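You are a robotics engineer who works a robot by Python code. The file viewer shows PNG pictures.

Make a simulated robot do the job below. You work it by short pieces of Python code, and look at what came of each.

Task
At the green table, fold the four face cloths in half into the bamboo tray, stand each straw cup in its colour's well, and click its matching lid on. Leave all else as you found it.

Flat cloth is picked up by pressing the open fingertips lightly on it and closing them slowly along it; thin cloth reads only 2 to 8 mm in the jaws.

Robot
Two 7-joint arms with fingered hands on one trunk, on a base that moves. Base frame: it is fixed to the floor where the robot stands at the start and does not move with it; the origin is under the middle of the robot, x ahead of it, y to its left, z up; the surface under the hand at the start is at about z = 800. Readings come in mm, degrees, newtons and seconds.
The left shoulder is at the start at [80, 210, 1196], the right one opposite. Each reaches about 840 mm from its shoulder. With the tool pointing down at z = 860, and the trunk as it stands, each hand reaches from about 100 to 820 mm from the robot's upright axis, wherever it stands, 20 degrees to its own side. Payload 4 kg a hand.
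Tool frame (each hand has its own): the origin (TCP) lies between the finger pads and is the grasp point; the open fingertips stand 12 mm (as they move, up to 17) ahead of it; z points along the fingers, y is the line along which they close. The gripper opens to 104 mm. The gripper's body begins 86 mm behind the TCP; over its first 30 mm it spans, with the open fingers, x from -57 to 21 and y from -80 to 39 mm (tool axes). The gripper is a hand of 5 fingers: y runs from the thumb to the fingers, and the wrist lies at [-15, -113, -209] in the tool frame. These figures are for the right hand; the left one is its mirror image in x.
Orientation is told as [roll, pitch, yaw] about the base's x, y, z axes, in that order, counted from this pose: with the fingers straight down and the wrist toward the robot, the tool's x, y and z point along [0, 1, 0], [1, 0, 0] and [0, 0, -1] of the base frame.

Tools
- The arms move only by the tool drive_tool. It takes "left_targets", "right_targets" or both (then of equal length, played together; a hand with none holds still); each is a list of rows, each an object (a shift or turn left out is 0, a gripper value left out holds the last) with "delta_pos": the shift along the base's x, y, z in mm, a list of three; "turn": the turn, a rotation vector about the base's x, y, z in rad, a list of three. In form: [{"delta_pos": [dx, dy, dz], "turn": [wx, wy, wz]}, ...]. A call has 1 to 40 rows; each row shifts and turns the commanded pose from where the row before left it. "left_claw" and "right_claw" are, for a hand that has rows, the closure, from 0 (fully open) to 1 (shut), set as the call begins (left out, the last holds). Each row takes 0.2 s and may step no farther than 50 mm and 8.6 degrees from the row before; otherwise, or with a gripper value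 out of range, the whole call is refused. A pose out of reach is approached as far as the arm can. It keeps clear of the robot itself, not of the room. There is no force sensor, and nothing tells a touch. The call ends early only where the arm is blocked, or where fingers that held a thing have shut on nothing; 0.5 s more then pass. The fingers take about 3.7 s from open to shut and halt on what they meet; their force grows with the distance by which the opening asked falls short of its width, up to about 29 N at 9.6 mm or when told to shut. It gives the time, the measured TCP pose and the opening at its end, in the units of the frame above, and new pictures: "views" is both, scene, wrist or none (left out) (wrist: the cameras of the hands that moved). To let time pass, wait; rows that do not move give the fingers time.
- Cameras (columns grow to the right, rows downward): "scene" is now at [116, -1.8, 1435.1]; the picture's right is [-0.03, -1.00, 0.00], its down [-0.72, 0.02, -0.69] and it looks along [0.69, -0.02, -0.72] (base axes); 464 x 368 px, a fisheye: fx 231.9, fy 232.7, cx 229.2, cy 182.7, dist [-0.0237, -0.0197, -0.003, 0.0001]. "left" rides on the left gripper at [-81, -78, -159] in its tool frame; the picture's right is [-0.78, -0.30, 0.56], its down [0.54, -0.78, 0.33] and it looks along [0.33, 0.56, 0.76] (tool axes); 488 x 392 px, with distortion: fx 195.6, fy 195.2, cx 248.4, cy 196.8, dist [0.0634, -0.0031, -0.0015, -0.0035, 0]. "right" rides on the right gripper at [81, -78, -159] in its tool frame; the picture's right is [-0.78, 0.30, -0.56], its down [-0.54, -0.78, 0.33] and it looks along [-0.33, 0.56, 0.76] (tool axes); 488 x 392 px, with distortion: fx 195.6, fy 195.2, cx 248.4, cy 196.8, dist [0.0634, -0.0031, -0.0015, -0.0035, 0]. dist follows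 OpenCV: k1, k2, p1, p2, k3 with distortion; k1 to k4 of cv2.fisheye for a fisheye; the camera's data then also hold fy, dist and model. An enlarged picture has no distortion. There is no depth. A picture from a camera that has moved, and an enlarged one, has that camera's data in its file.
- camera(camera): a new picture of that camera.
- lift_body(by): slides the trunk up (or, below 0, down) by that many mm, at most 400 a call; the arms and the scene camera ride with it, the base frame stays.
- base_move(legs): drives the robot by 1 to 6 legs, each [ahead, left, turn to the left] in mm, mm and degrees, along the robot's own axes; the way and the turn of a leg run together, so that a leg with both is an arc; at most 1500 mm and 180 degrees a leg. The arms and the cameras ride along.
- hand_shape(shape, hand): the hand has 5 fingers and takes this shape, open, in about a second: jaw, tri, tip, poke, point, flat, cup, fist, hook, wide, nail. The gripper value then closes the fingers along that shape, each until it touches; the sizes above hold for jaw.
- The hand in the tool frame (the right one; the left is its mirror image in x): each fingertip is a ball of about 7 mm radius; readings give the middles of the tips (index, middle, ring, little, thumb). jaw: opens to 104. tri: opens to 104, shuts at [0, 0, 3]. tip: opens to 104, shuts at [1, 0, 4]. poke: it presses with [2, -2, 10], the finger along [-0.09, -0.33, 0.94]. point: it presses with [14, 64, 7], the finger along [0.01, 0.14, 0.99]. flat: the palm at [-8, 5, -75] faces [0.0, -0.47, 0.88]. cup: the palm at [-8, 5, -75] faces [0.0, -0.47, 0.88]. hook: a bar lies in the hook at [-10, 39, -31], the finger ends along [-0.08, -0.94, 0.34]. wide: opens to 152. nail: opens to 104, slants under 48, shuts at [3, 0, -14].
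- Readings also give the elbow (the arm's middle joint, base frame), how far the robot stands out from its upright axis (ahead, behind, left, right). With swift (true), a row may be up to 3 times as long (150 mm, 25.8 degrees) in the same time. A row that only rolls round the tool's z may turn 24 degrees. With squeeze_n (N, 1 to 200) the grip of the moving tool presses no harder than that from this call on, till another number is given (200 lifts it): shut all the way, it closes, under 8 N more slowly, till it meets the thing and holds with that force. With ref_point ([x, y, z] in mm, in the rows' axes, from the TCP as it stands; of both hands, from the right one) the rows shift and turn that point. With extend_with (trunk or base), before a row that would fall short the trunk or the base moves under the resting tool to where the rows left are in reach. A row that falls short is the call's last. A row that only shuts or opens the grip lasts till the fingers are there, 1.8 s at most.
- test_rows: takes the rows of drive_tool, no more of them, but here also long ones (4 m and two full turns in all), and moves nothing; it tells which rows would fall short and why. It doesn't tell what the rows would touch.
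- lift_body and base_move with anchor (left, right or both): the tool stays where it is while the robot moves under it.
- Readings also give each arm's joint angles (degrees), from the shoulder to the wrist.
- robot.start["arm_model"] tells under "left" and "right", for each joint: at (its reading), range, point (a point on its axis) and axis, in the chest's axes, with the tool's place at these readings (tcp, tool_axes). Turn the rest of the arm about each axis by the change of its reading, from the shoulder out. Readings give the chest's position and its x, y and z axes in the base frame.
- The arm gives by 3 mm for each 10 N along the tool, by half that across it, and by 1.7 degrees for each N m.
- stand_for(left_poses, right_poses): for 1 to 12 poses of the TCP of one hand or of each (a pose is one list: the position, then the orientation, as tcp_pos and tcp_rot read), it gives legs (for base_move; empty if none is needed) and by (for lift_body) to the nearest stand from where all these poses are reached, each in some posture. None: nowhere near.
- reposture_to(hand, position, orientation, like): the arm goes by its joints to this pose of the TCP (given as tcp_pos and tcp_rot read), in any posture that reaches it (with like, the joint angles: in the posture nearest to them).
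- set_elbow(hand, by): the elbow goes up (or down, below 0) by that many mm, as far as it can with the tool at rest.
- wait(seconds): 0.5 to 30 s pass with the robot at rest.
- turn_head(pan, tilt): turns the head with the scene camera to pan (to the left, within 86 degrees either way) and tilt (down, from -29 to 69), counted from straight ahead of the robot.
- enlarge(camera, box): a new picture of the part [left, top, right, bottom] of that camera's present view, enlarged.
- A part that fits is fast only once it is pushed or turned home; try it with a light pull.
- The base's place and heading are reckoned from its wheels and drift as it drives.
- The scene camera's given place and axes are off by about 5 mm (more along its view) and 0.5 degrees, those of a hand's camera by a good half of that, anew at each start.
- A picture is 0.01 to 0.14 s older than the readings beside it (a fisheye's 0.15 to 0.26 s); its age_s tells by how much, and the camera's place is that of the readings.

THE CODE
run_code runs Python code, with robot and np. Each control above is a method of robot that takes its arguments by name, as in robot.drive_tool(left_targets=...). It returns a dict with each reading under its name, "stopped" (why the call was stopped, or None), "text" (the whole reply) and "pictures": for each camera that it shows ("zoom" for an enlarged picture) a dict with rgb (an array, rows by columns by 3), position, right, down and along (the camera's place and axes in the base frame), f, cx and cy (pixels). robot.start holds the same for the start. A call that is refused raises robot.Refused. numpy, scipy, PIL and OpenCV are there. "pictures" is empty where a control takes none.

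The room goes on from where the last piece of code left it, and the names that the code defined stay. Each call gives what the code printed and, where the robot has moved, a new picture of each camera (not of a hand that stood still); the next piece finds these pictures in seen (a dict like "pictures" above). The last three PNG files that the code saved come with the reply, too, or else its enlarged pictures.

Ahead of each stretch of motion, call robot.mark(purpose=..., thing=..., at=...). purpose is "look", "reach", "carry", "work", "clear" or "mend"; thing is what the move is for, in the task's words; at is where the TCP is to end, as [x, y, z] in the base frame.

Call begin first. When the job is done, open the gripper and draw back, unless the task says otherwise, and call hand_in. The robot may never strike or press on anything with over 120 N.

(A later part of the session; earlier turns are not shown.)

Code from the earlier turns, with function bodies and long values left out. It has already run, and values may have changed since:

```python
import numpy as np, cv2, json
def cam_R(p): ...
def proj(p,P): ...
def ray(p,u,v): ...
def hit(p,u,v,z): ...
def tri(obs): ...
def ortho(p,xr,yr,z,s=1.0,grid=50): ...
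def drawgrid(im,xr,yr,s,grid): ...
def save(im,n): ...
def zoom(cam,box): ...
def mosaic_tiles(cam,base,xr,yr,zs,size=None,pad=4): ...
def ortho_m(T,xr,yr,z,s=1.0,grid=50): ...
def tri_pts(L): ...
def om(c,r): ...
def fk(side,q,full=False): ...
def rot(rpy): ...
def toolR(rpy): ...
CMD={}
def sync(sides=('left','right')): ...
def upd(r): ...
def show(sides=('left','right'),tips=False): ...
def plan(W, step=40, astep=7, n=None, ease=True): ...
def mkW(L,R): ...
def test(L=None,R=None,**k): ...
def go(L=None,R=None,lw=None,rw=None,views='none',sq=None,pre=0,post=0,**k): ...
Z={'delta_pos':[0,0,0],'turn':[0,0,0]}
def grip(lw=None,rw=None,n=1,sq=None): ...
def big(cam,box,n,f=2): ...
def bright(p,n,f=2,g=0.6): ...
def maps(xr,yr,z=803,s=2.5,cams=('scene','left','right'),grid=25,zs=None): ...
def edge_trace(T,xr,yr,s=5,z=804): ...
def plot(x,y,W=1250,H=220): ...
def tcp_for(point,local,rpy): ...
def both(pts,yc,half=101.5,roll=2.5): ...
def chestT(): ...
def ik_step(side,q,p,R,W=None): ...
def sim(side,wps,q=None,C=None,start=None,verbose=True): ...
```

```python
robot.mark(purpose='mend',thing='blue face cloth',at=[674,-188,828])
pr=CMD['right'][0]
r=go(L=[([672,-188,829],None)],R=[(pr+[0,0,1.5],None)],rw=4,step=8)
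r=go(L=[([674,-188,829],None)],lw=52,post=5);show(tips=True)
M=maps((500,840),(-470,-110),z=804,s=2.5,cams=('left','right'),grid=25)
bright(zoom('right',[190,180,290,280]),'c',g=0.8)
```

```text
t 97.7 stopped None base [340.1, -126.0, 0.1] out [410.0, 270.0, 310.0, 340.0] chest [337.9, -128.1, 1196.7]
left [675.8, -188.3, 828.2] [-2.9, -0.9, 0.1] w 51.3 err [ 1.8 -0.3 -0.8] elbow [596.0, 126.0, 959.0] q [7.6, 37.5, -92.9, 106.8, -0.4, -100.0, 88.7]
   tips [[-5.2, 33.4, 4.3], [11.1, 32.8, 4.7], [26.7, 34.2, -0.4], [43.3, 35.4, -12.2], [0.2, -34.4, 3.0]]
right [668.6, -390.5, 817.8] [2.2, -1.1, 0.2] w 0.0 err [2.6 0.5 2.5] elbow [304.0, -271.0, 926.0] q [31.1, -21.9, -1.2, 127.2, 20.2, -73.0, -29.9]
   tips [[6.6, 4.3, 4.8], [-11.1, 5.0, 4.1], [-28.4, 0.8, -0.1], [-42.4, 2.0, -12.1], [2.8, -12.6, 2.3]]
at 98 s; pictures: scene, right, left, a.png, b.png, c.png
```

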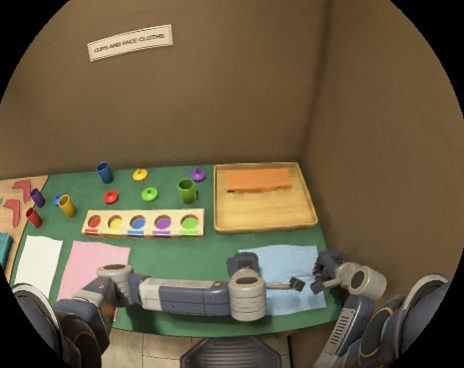

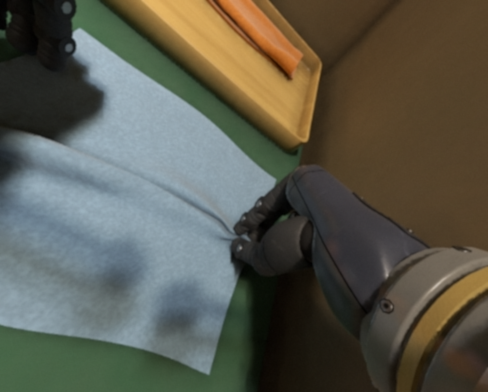

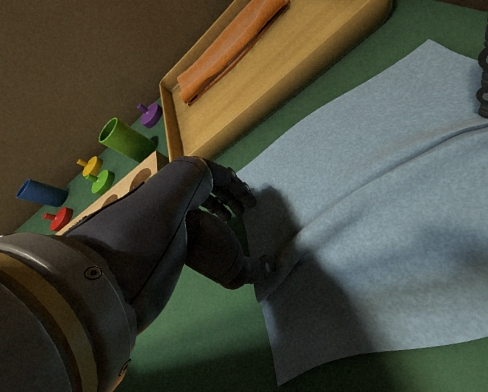

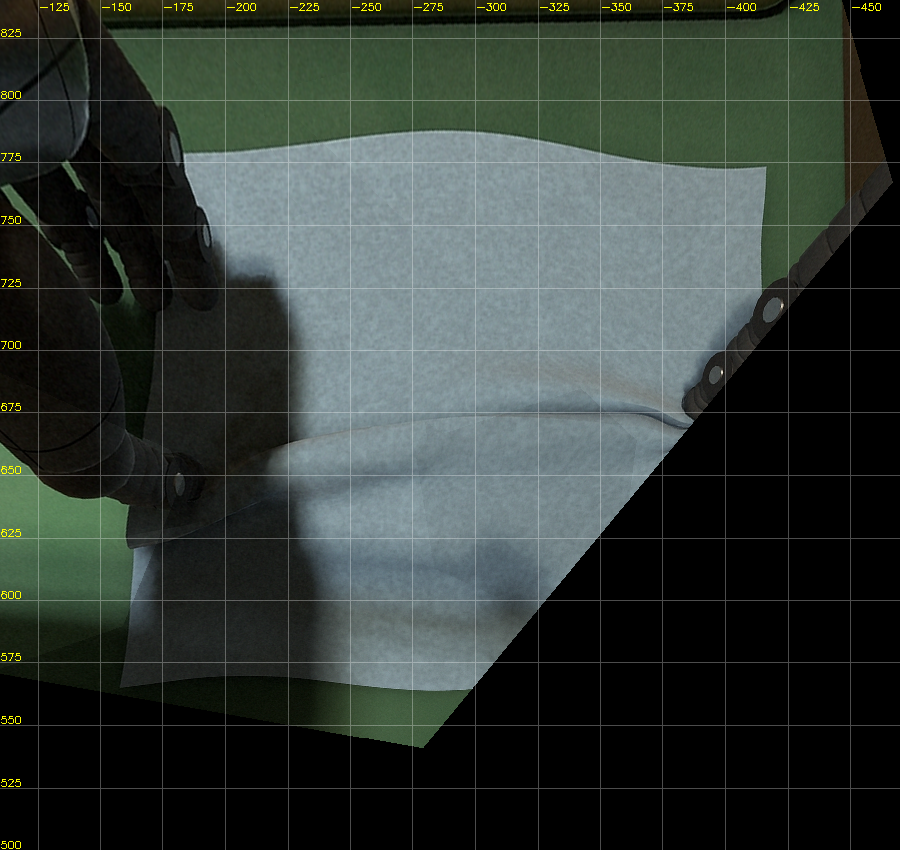

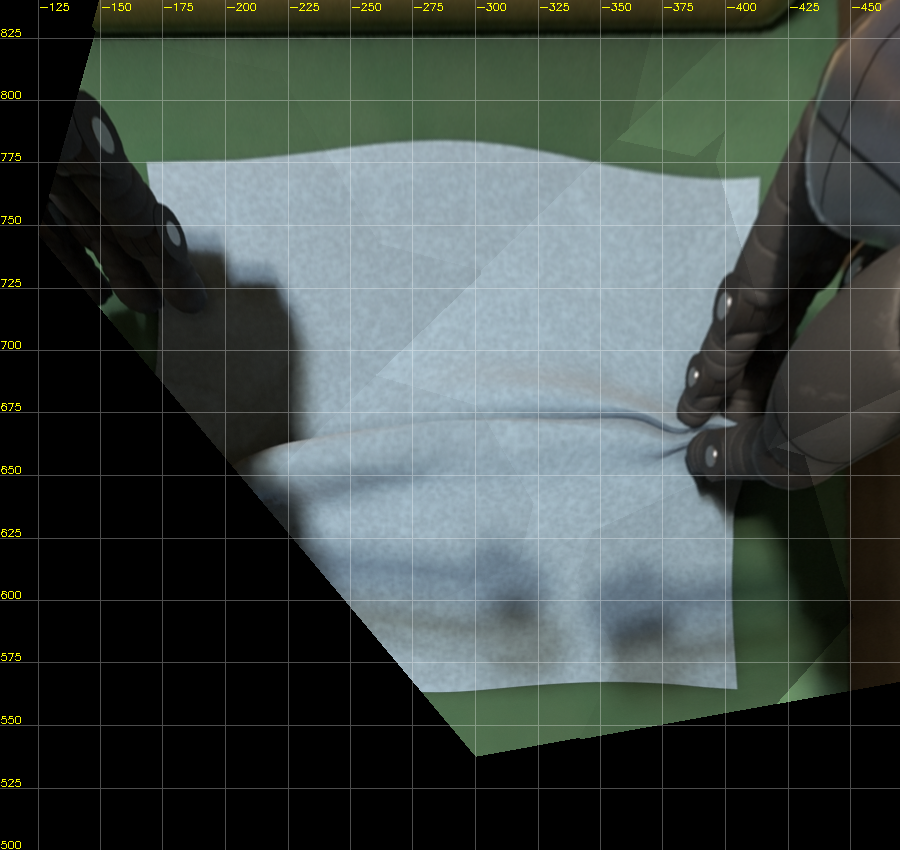

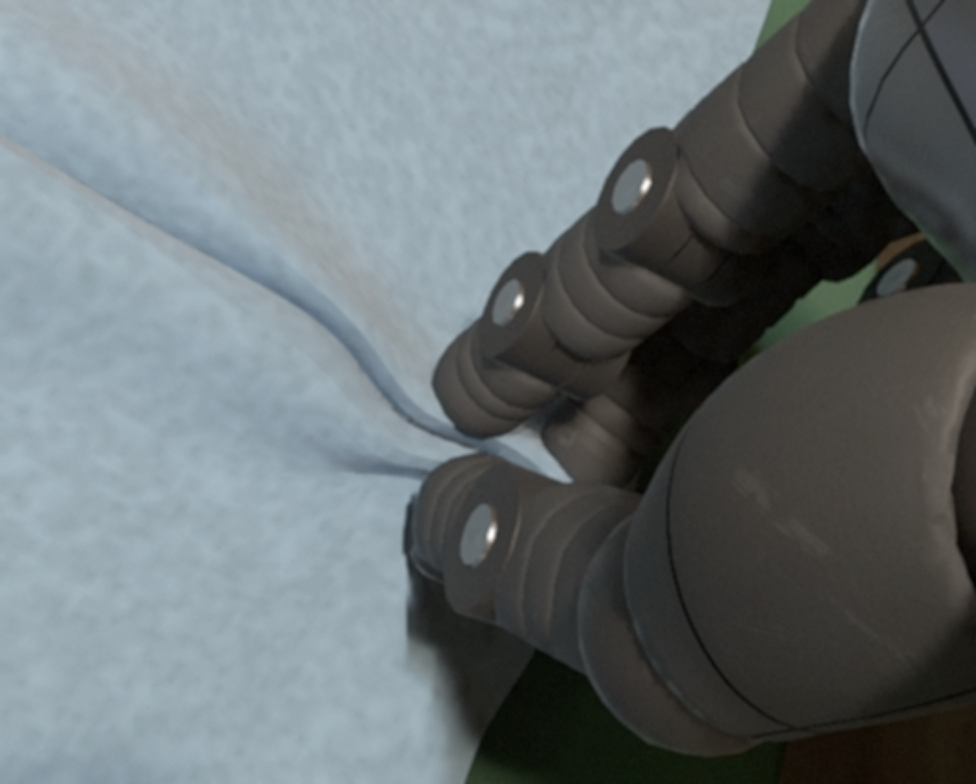

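```python
robot.mark(purpose='mend',thing='blue face cloth',at=[633,-186,812])
r=go(L=[([666,-188,840],None),([636,-186,836],None),([633,-186,812.5],None)],R=[([666,-391,826],None),([666,-391,834],None),([666,-391,836],None)],step=14,post=1);show(tips=True)
r=grip(lw=92);show(['left'],tips=True)
M=maps((500,840),(-470,-110),z=804,s=2.5,cams=('left','right'),grid=25)
bright(zoom('right',[190,180,290,280]),'c',g=0.8)
```

```text
t 99.7 stopped None base [340.1, -126.0, 0.1] out [380.0, 270.0, 310.0, 340.0] chest [337.6, -128.4, 1196.0]
left [635.2, -186.2, 813.6] [-3.0, -0.9, 0.2] w 51.9 err [ 2.2 -0.2  1.1] elbow [585.0, 124.0, 951.0] q [7.6, 34.5, -99.7, 109.0, -4.3, -102.7, 94.4]
   tips [[-5.2, 33.4, 4.3], [11.1, 32.8, 4.7], [26.7, 34.2, -0.4], [43.3, 35.4, -12.2], [0.2, -34.4, 3.0]]
right [667.1, -390.0, 834.7] [2.3, -0.7, 0.2] w 4.2 err [ 1.1  1.  -1.3] elbow [312.0, -276.0, 921.0] q [30.9, -20.1, -1.2, 130.0, 19.6, -77.6, -28.1]
   tips [[6.3, 9.6, 4.6], [-9.9, 9.4, 4.0], [-28.9, 9.7, 0.6], [-43.0, 13.0, -11.8], [0.5, -9.8, 3.1]]
t 100.8 stopped None base [340.1, -126.0, 0.1] out [380.0, 270.0, 310.0, 340.0] chest [337.6, -128.4, 1196.0]
left [634.1, -186.6, 813.6] [-3.0, -0.9, 0.1] w 96.6 err [ 1.1 -0.6  1.1] elbow [585.0, 124.0, 950.0] q [7.5, 34.4, -99.8, 109.1, -4.3, -102.7, 94.4]
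   tips [[-5.4, 49.1, 5.0], [10.5, 56.9, 3.9], [27.5, 50.4, 0.7], [42.8, 49.4, -16.0], [0.0, -52.2, 3.6]]
at 102 s; pictures: scene, right, left, a.png, b.png, c.png
```

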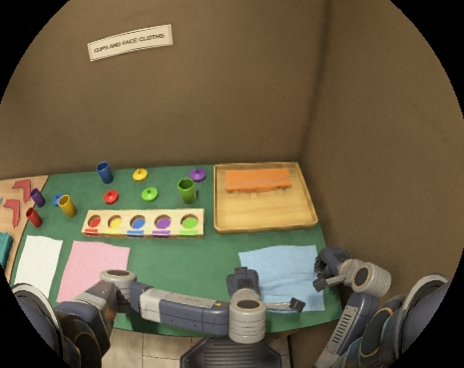

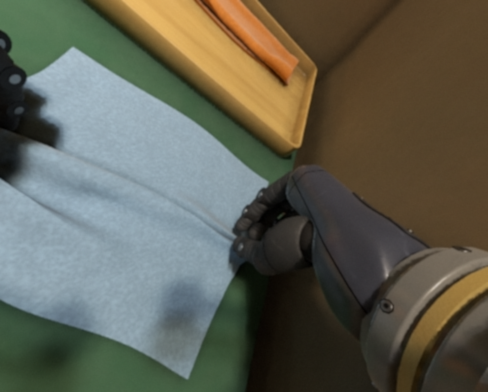

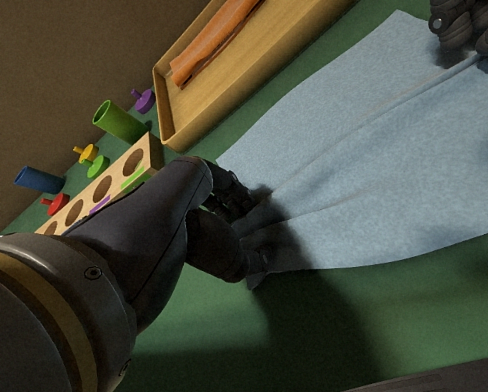

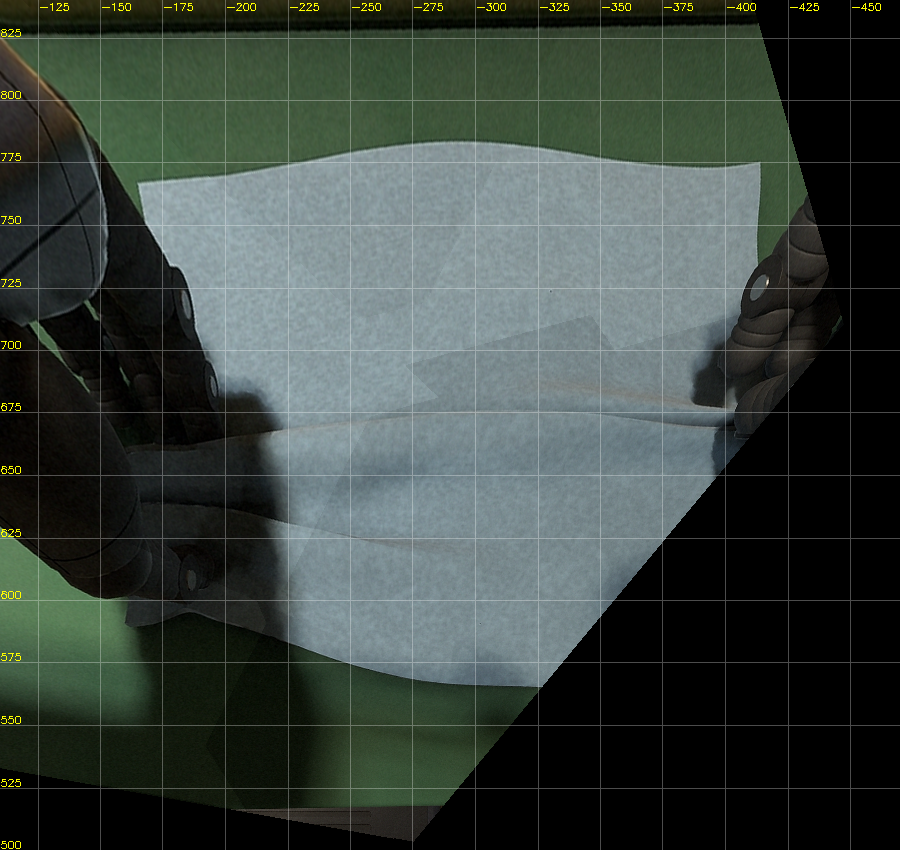

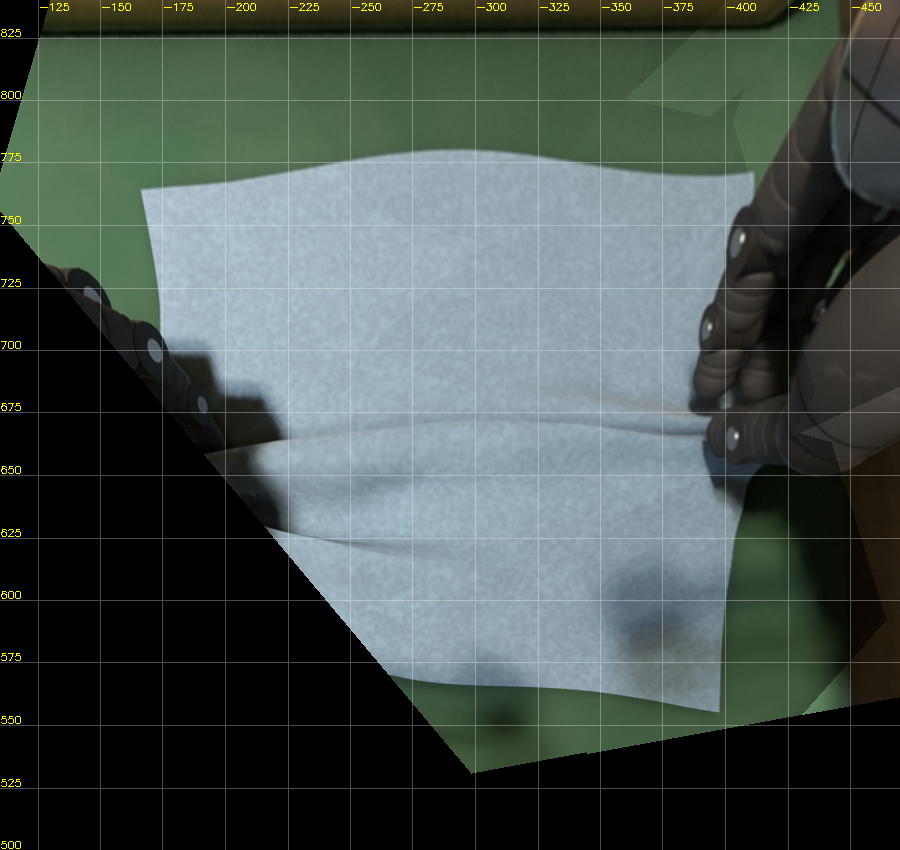

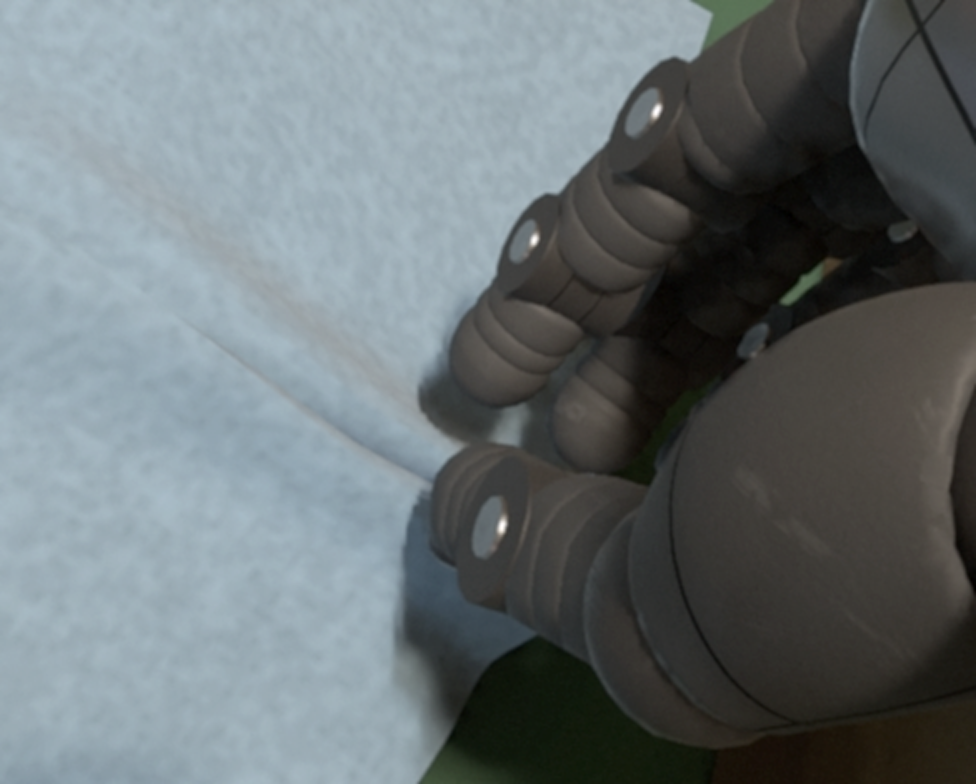

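```python
r=robot.camera(camera='left');print(r['text'])
r=robot.test_rows(left_targets=[Z],right_targets=[Z]);print(r['text'])
bright(zoom('left',[190,160,330,300]),'a',g=0.45)
```

```text
taken
every row is in reach
left fingertips at the last pose, as now bent (base frame): [[661.0, -192.0, 808.0], [669.0, -175.0, 808.0], [668.0, -159.0, 811.0], [669.0, -144.0, 822.0], [611.0, -187.0, 809.0]]
right fingertips at the last pose, as now bent (base frame): [[677.0, -385.0, 831.0], [677.0, -402.0, 830.0], [677.0, -419.0, 834.0], [679.0, -434.0, 845.0], [658.0, -391.0, 831.0]]
at 102 s; pictures: scene, a.png
```

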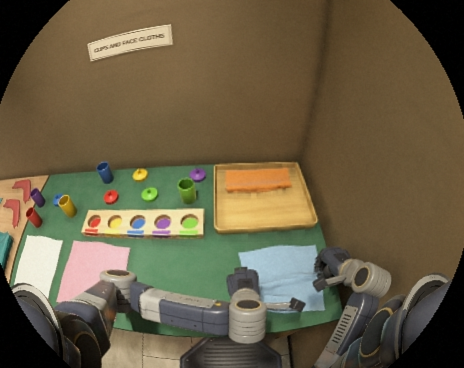

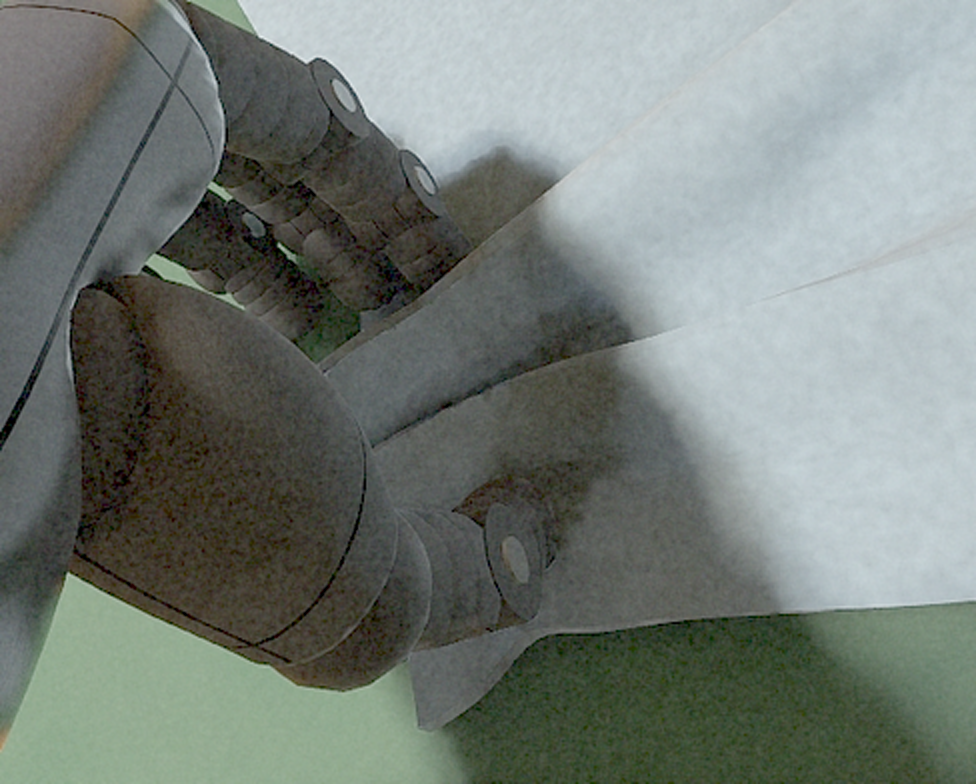

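```python
robot.mark(purpose='mend',thing='blue face cloth',at=[726,-391,812])
r=go(L=[([634,-187,845],None)],R=[([666,-391,846],None)],lw=104,rw=56,step=14)
r=go(L=[([700,-191,848],[-3,-1,0]),([719,-192,838],[-3,-1,0])],R=[([710,-391,847],[2.7,-1,0]),([725,-391,838],[2.7,-1,0])],lw=56,step=14,post=3)
show(tips=True)
M=maps((500,840),(-470,-110),z=804,s=2.5,cams=('left','right'),grid=25)
```

```text
t 104.9 stopped None base [340.1, -126.0, 0.1] out [460.0, 270.0, 310.0, 330.0] chest [338.6, -128.6, 1196.0]
left [721.4, -192.4, 836.8] [-3.0, -0.8, 0.0] w 55.8 err [ 2.4 -0.4 -1.2] elbow [611.0, 126.0, 971.0] q [7.1, 41.6, -86.9, 102.3, 4.4, -95.7, 84.1]
   tips [[-6.3, 34.8, 3.9], [10.9, 34.9, 4.3], [27.6, 35.1, 0.4], [43.7, 36.9, -13.2], [0.1, -35.6, 2.8]]
right [726.7, -390.8, 836.6] [2.8, -0.6, -0.2] w 55.5 err [ 1.7  0.2 -1.4] elbow [365.0, -313.0, 901.0] q [27.9, -7.1, -5.7, 121.7, 15.1, -80.2, -19.3]
   tips [[5.9, 35.2, 3.6], [-10.2, 35.1, 4.4], [-28.2, 35.2, 0.4], [-43.6, 38.0, -11.7], [0.0, -36.6, 3.3]]
at 105 s; pictures: scene, right, left, a.png, b.png
```

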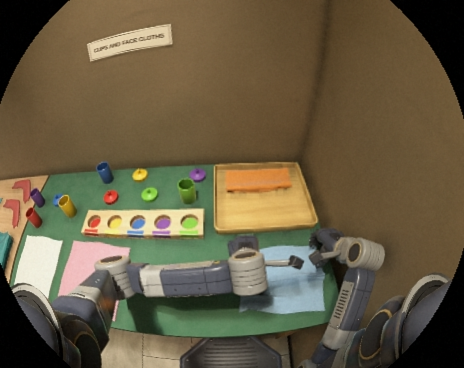

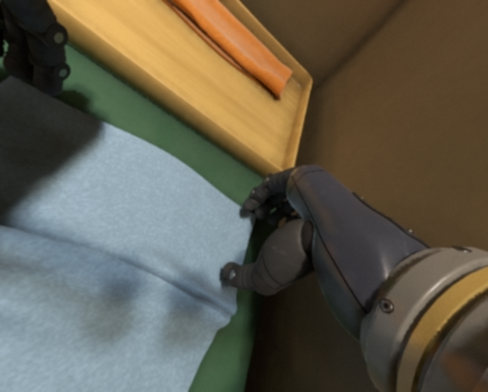

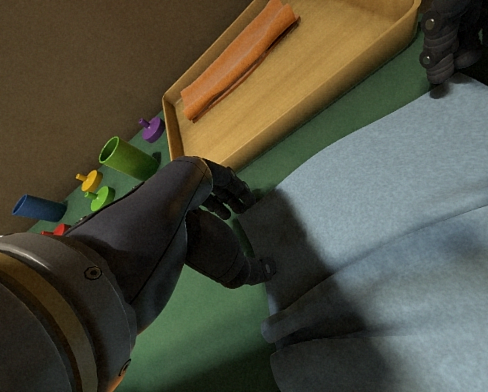

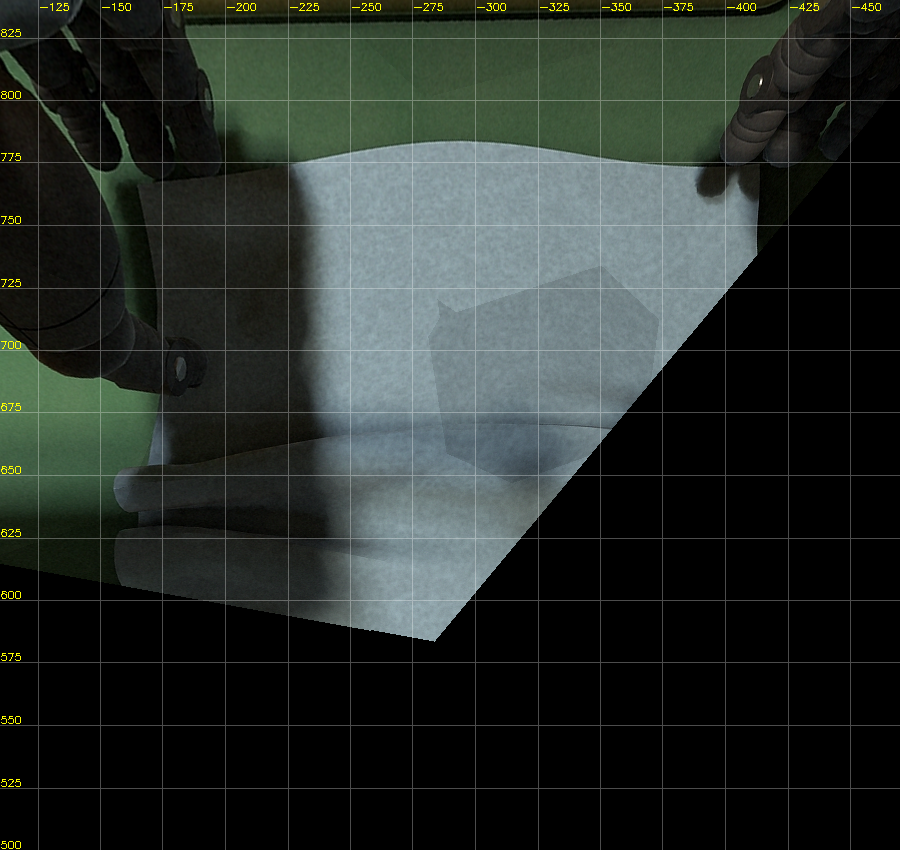

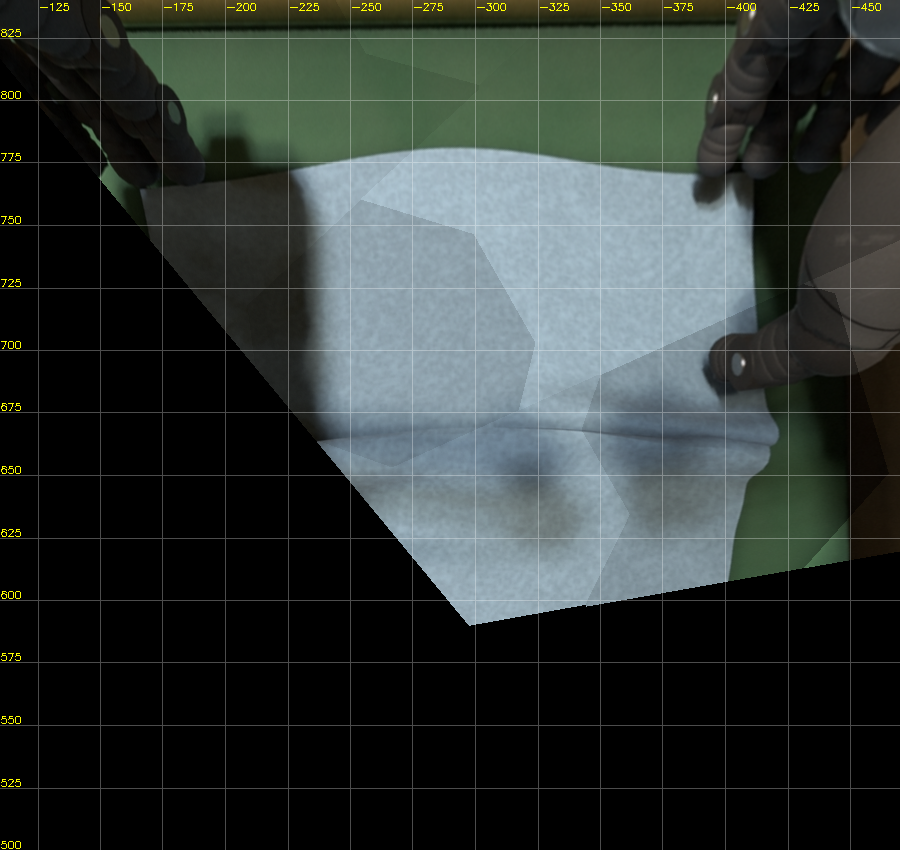

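```python
robot.mark(purpose='mend',thing='blue face cloth',at=[726,-391,812])
r=go(L=[([719,-192.5,812.2],[-3,-1.4,0])],R=[([724.5,-391,812.6],[2.7,-1.4,0])],step=10,post=1);show(tips=True)
r=grip(24,24);show(tips=True)
def tipsnow():
    t=robot.test_rows(left_targets=[Z],right_targets=[Z])['text'];print('\n'.join(l[:6]+l[l.index('[['):] for l in t.split('\n') if '[[' in l))
bright(zoom('right',[170,160,300,290]),'a',g=0.8);bright(zoom('left',[200,160,330,290]),'b',g=0.45)
tipsnow()
```

```text
t 106.0 stopped None base [340.1, -126.0, 0.1] out [460.0, 270.0, 310.0, 330.0] chest [337.2, -128.0, 1196.9]
left [720.9, -193.2, 814.1] [-3.2, -1.3, 0.0] w 56.1 err [ 1.9 -0.7  1.9] elbow [604.0, 129.0, 967.0] q [8.3, 39.8, -90.0, 99.5, 2.0, -91.9, 85.8]
   tips [[-6.3, 34.8, 3.9], [10.9, 34.9, 4.3], [27.6, 35.1, 0.4], [43.7, 36.9, -13.2], [0.1, -35.6, 2.8]]
right [725.1, -390.7, 814.5] [2.8, -1.2, -0.2] w 55.8 err [0.6 0.3 1.9] elbow [351.0, -306.0, 905.0] q [28.0, -10.1, -5.3, 118.8, 15.8, -74.1, -21.6]
   tips [[5.9, 35.2, 3.6], [-10.2, 35.1, 4.4], [-28.2, 35.2, 0.4], [-43.6, 38.0, -11.7], [0.0, -36.6, 3.3]]
t 107.3 stopped None base [340.1, -126.0, 0.1] out [440.0, 270.0, 310.0, 340.0] chest [338.0, -128.3, 1196.5]
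left [721.6, -193.2, 812.4] [-3.0, -1.4, 0.0] w 17.7 err [ 2.6 -0.7  0.2] elbow [604.0, 129.0, 966.0] q [8.3, 39.8, -90.2, 99.3, 1.8, -91.8, 85.8]
   tips [[-4.7, 11.8, 1.5], [10.8, 12.6, 2.0], [27.7, 13.1, 0.7], [42.9, 15.7, -12.6], [-2.1, -6.1, -1.7]]
right [726.6, -391.1, 813.7] [2.7, -1.5, -0.2] w 17.7 err [ 2.1 -0.1  1.1] elbow [351.0, -305.0, 905.0] q [28.0, -10.2, -5.2, 118.8, 15.9, -73.7, -21.8]
   tips [[4.4, 11.8, 2.6], [-10.8, 13.0, 2.0], [-27.8, 12.2, -0.2], [-42.2, 15.6, -11.7], [2.3, -1.0, -3.4]]
left f[[731.0, -199.0, 809.0], [733.0, -182.0, 808.0], [728.0, -166.0, 810.0], [730.0, -149.0, 821.0], [710.0, -194.0, 809.0]]
right [[735.0, -385.0, 808.0], [738.0, -402.0, 808.0], [733.0, -419.0, 810.0], [735.0, -434.0, 821.0], [721.0, -390.0, 812.0]]
at 108 s; pictures: scene, right, left, a.png, b.png
```

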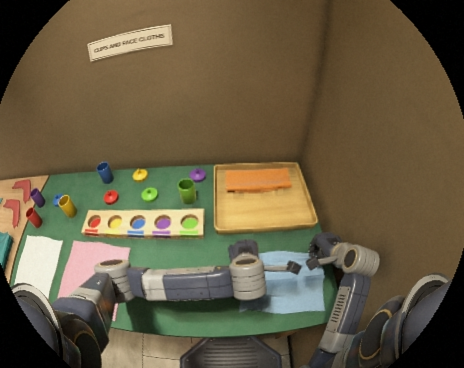

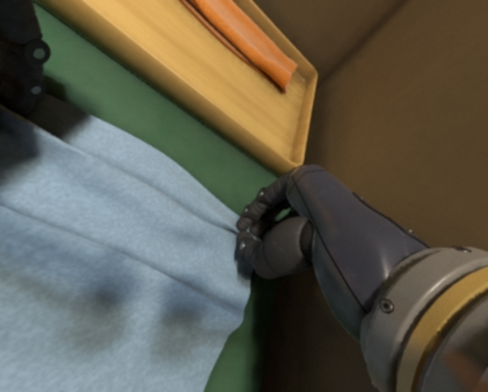

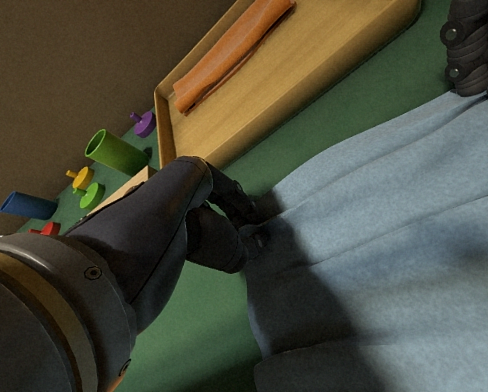

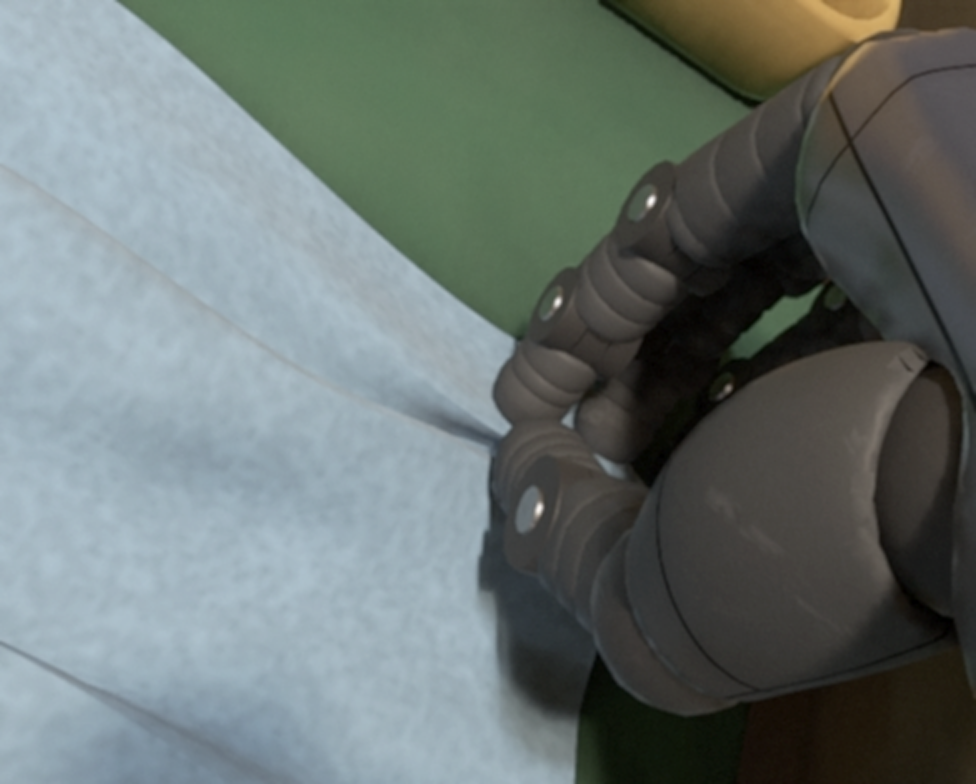

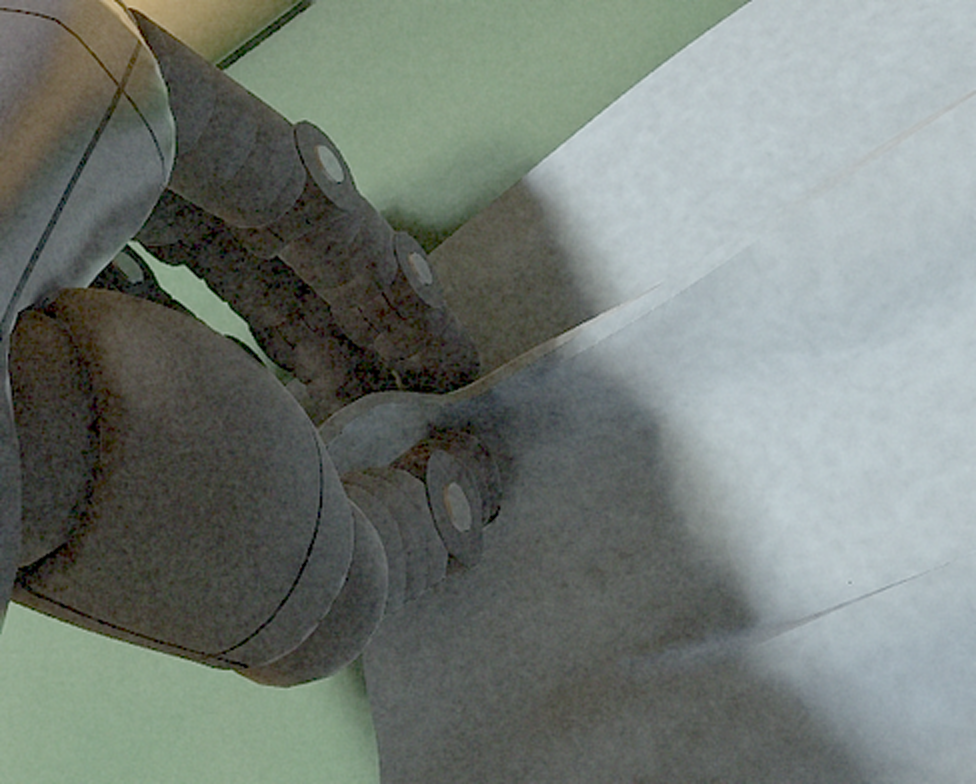

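```python
robot.mark(purpose='mend',thing='blue face cloth',at=[724,-391,842])
pl=CMD['left'][0]
r=go(L=[(pl+[0,0,3.2],None)],R=[([724,-391,843],None)],lw=4,step=10)
r=grip(rw=32);show(tips=True)
bright(zoom('right',[150,140,320,310]),'a',g=0.8);bright(zoom('left',[200,160,330,290]),'b',g=0.45);bright(zoom('left',[400,50,488,138]),'c',g=0.7)
```

```text
t 110.0 stopped None base [340.1, -126.0, 0.1] out [450.0, 270.0, 310.0, 330.0] chest [338.4, -128.5, 1196.5]
left [721.8, -193.0, 815.2] [-3.0, -1.3, 0.0] w 2.1 err [ 2.8 -0.5 -0.2] elbow [605.0, 129.0, 967.0] q [8.2, 40.0, -89.8, 99.7, 2.1, -92.3, 85.6]
   tips [[-5.9, 7.2, 4.1], [11.5, 7.9, 4.5], [28.3, 1.0, 0.4], [43.6, 3.0, -11.8], [-1.3, -11.0, 3.0]]
right [725.4, -391.0, 841.7] [2.8, -1.2, -0.2] w 29.1 err [ 1.4  0.  -1.3] elbow [364.0, -313.0, 902.0] q [27.8, -7.3, -5.2, 122.7, 15.5, -80.3, -19.5]
   tips [[6.1, 23.1, 4.1], [-11.5, 22.9, 4.4], [-27.2, 22.9, -0.1], [-41.8, 25.3, -11.9], [0.1, -24.4, 3.1]]
at 110 s; pictures: scene, right, left, a.png, b.png, c.png
```

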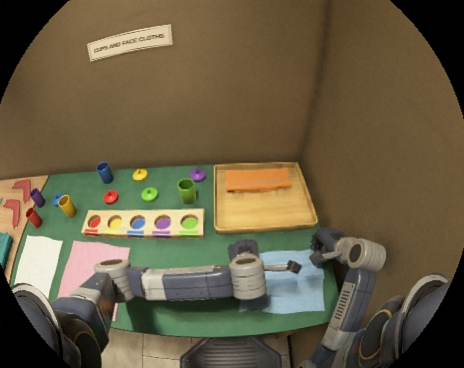

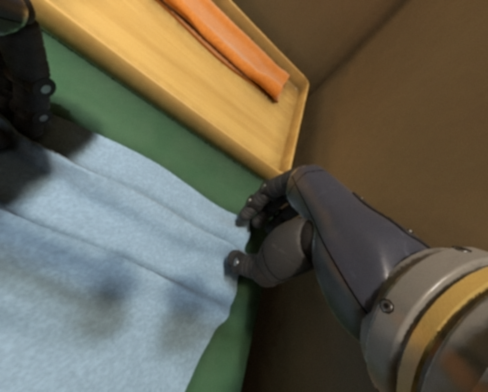

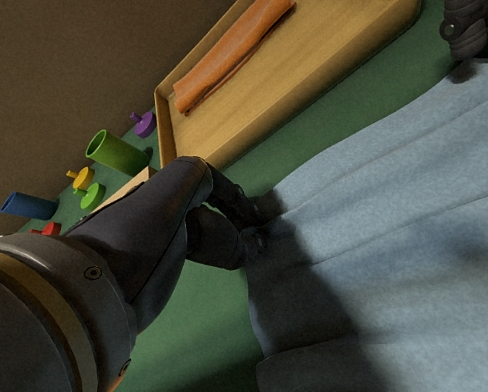

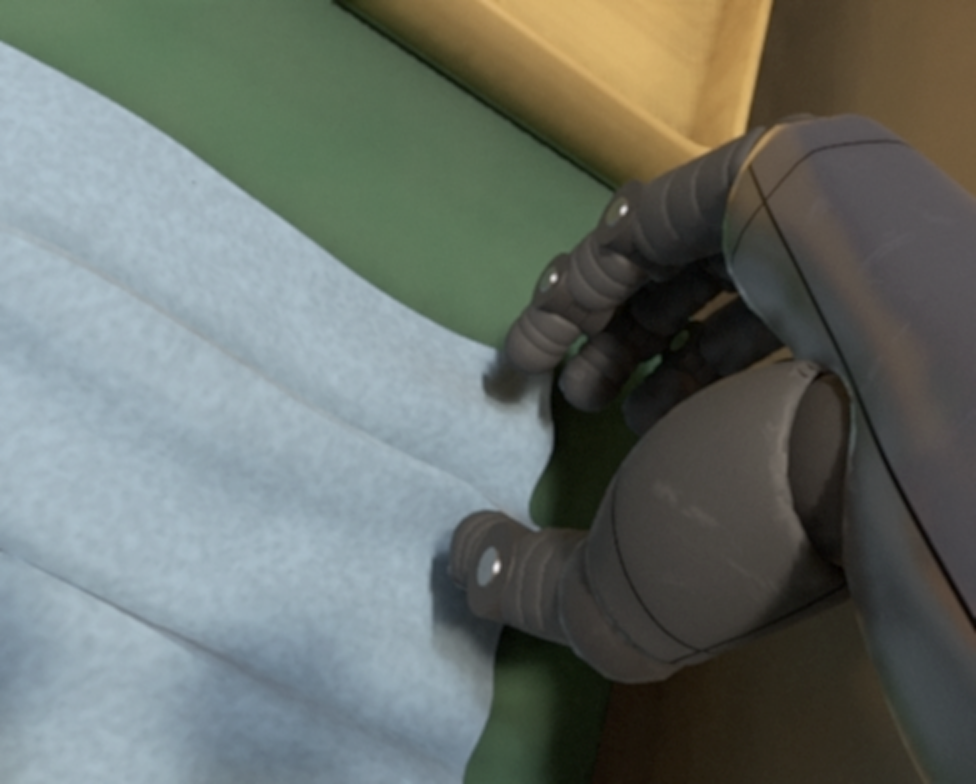

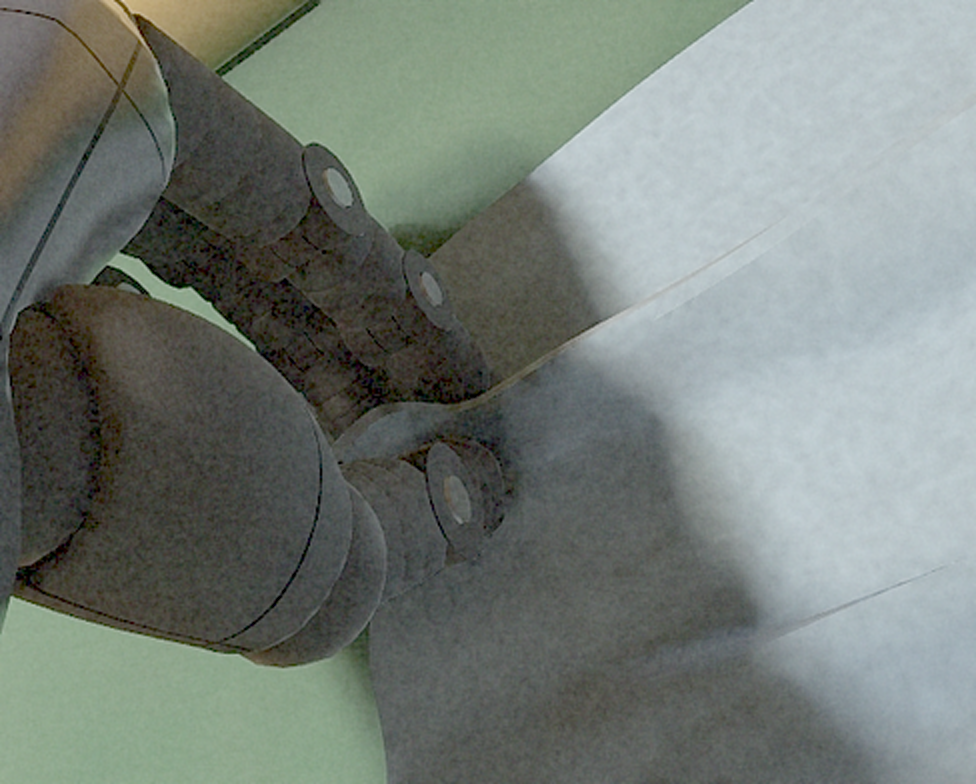

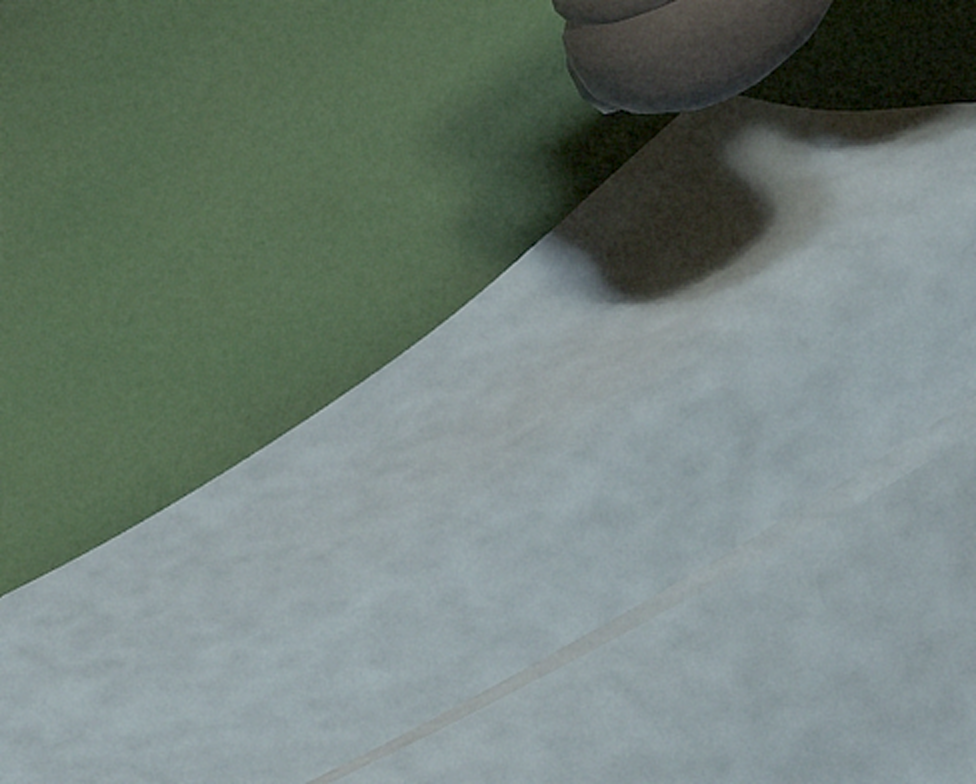

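```python
M=maps((640,800),(-440,-280),z=804,s=5,cams=('left','right'),grid=10)
for k,n in(('left','a'),('right','b')):
    im=ortho_m(M[k],(640,800),(-440,-280),804,5,0).astype(float);g=cv2.GaussianBlur(im,(0,0),2.5);im=np.clip((g-g.mean())*2.2+128,0,255).astype(np.uint8);save(drawgrid(im,(640,800),(-440,-280),5,10),n+'.png')
```

```text
at 110 s; pictures: a.png, b.png
```

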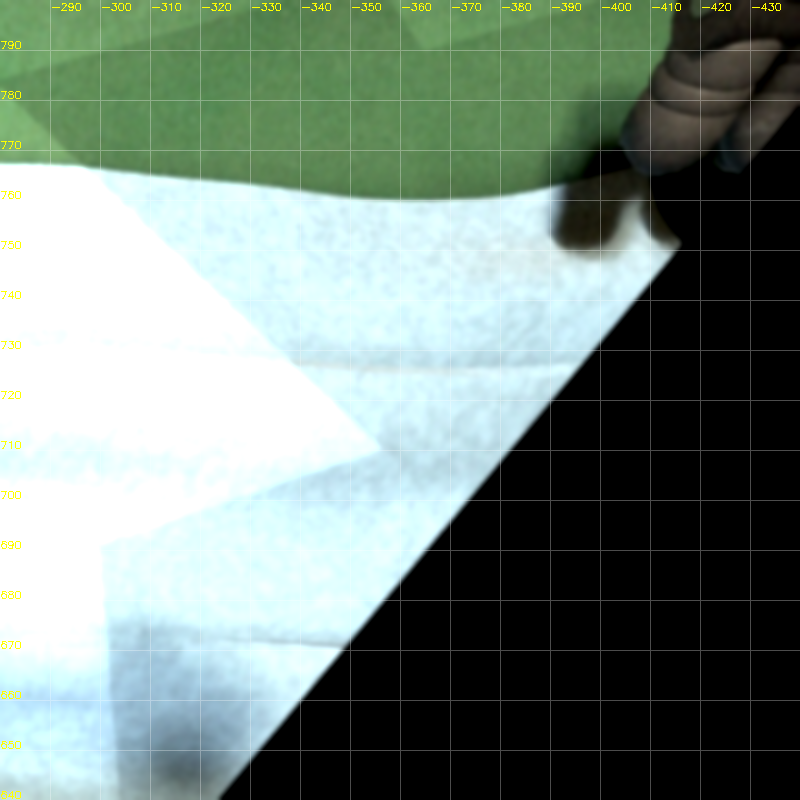

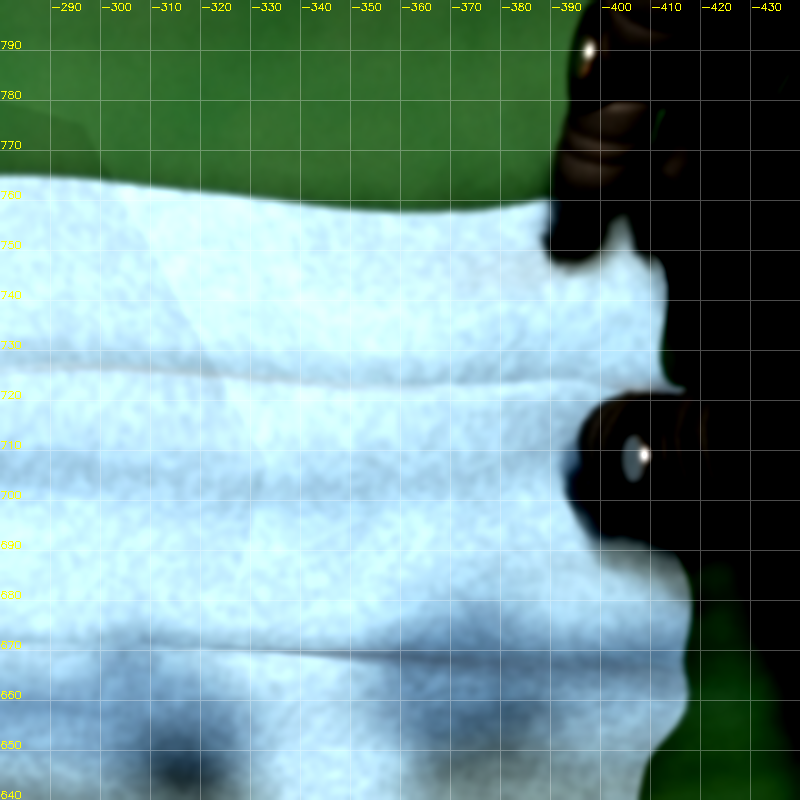

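```python
robot.mark(purpose='mend',thing='blue face cloth',at=[704,-391,817])
r=go(R=[([722,-391,834],[2.7,1,0]),([722,-391,815.6],[2.7,3,0])],rw=44,step=8,post=1);show(['right'],tips=True)
r=go(R=[([705,-391,814.6],None),([703,-391,816.8],None)],rw=4,n=7,ease=False,post=2);show(['right'],tips=True)
bright(zoom('right',[170,160,300,290]),'a',g=0.8)
tipsnow()
```

```text
t 111.5 stopped None base [340.1, -126.0, 0.1] out [450.0, 270.0, 310.0, 330.0] chest [338.1, -128.3, 1196.5]
right [723.7, -390.7, 815.8] [2.9, 2.9, -0.2] w 42.3 err [1.7 0.3 0.2] elbow [367.0, -315.0, 901.0] q [27.0, -6.6, -5.7, 118.2, 13.6, -80.3, -18.9]
   tips [[5.9, 27.6, 4.0], [-11.2, 28.1, 3.7], [-28.1, 28.9, 0.7], [-41.9, 30.7, -12.6], [-0.1, -30.2, 2.7]]
t 113.8 stopped None base [340.0, -126.0, 0.1] out [430.0, 270.0, 310.0, 330.0] chest [338.3, -128.4, 1196.5]
right [704.1, -390.3, 815.4] [2.8, 3.1, -0.1] w 12.0 err [ 1.1  0.7 -1.4] elbow [350.0, -305.0, 905.0] q [27.7, -10.5, -4.4, 121.2, 14.4, -80.1, -21.0]
   tips [[8.1, 9.8, 3.4], [-10.7, 17.3, 1.5], [-27.5, 12.2, 1.4], [-43.1, 13.8, -11.5], [0.5, -4.0, -0.3]]
left f[[728.0, -199.0, 811.0], [729.0, -182.0, 809.0], [722.0, -165.0, 812.0], [724.0, -149.0, 824.0], [709.0, -193.0, 811.0]]
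right [[713.0, -383.0, 810.0], [722.0, -402.0, 813.0], [715.0, -419.0, 812.0], [718.0, -434.0, 824.0], [700.0, -391.0, 815.0]]
at 114 s; pictures: scene, right, a.png
```

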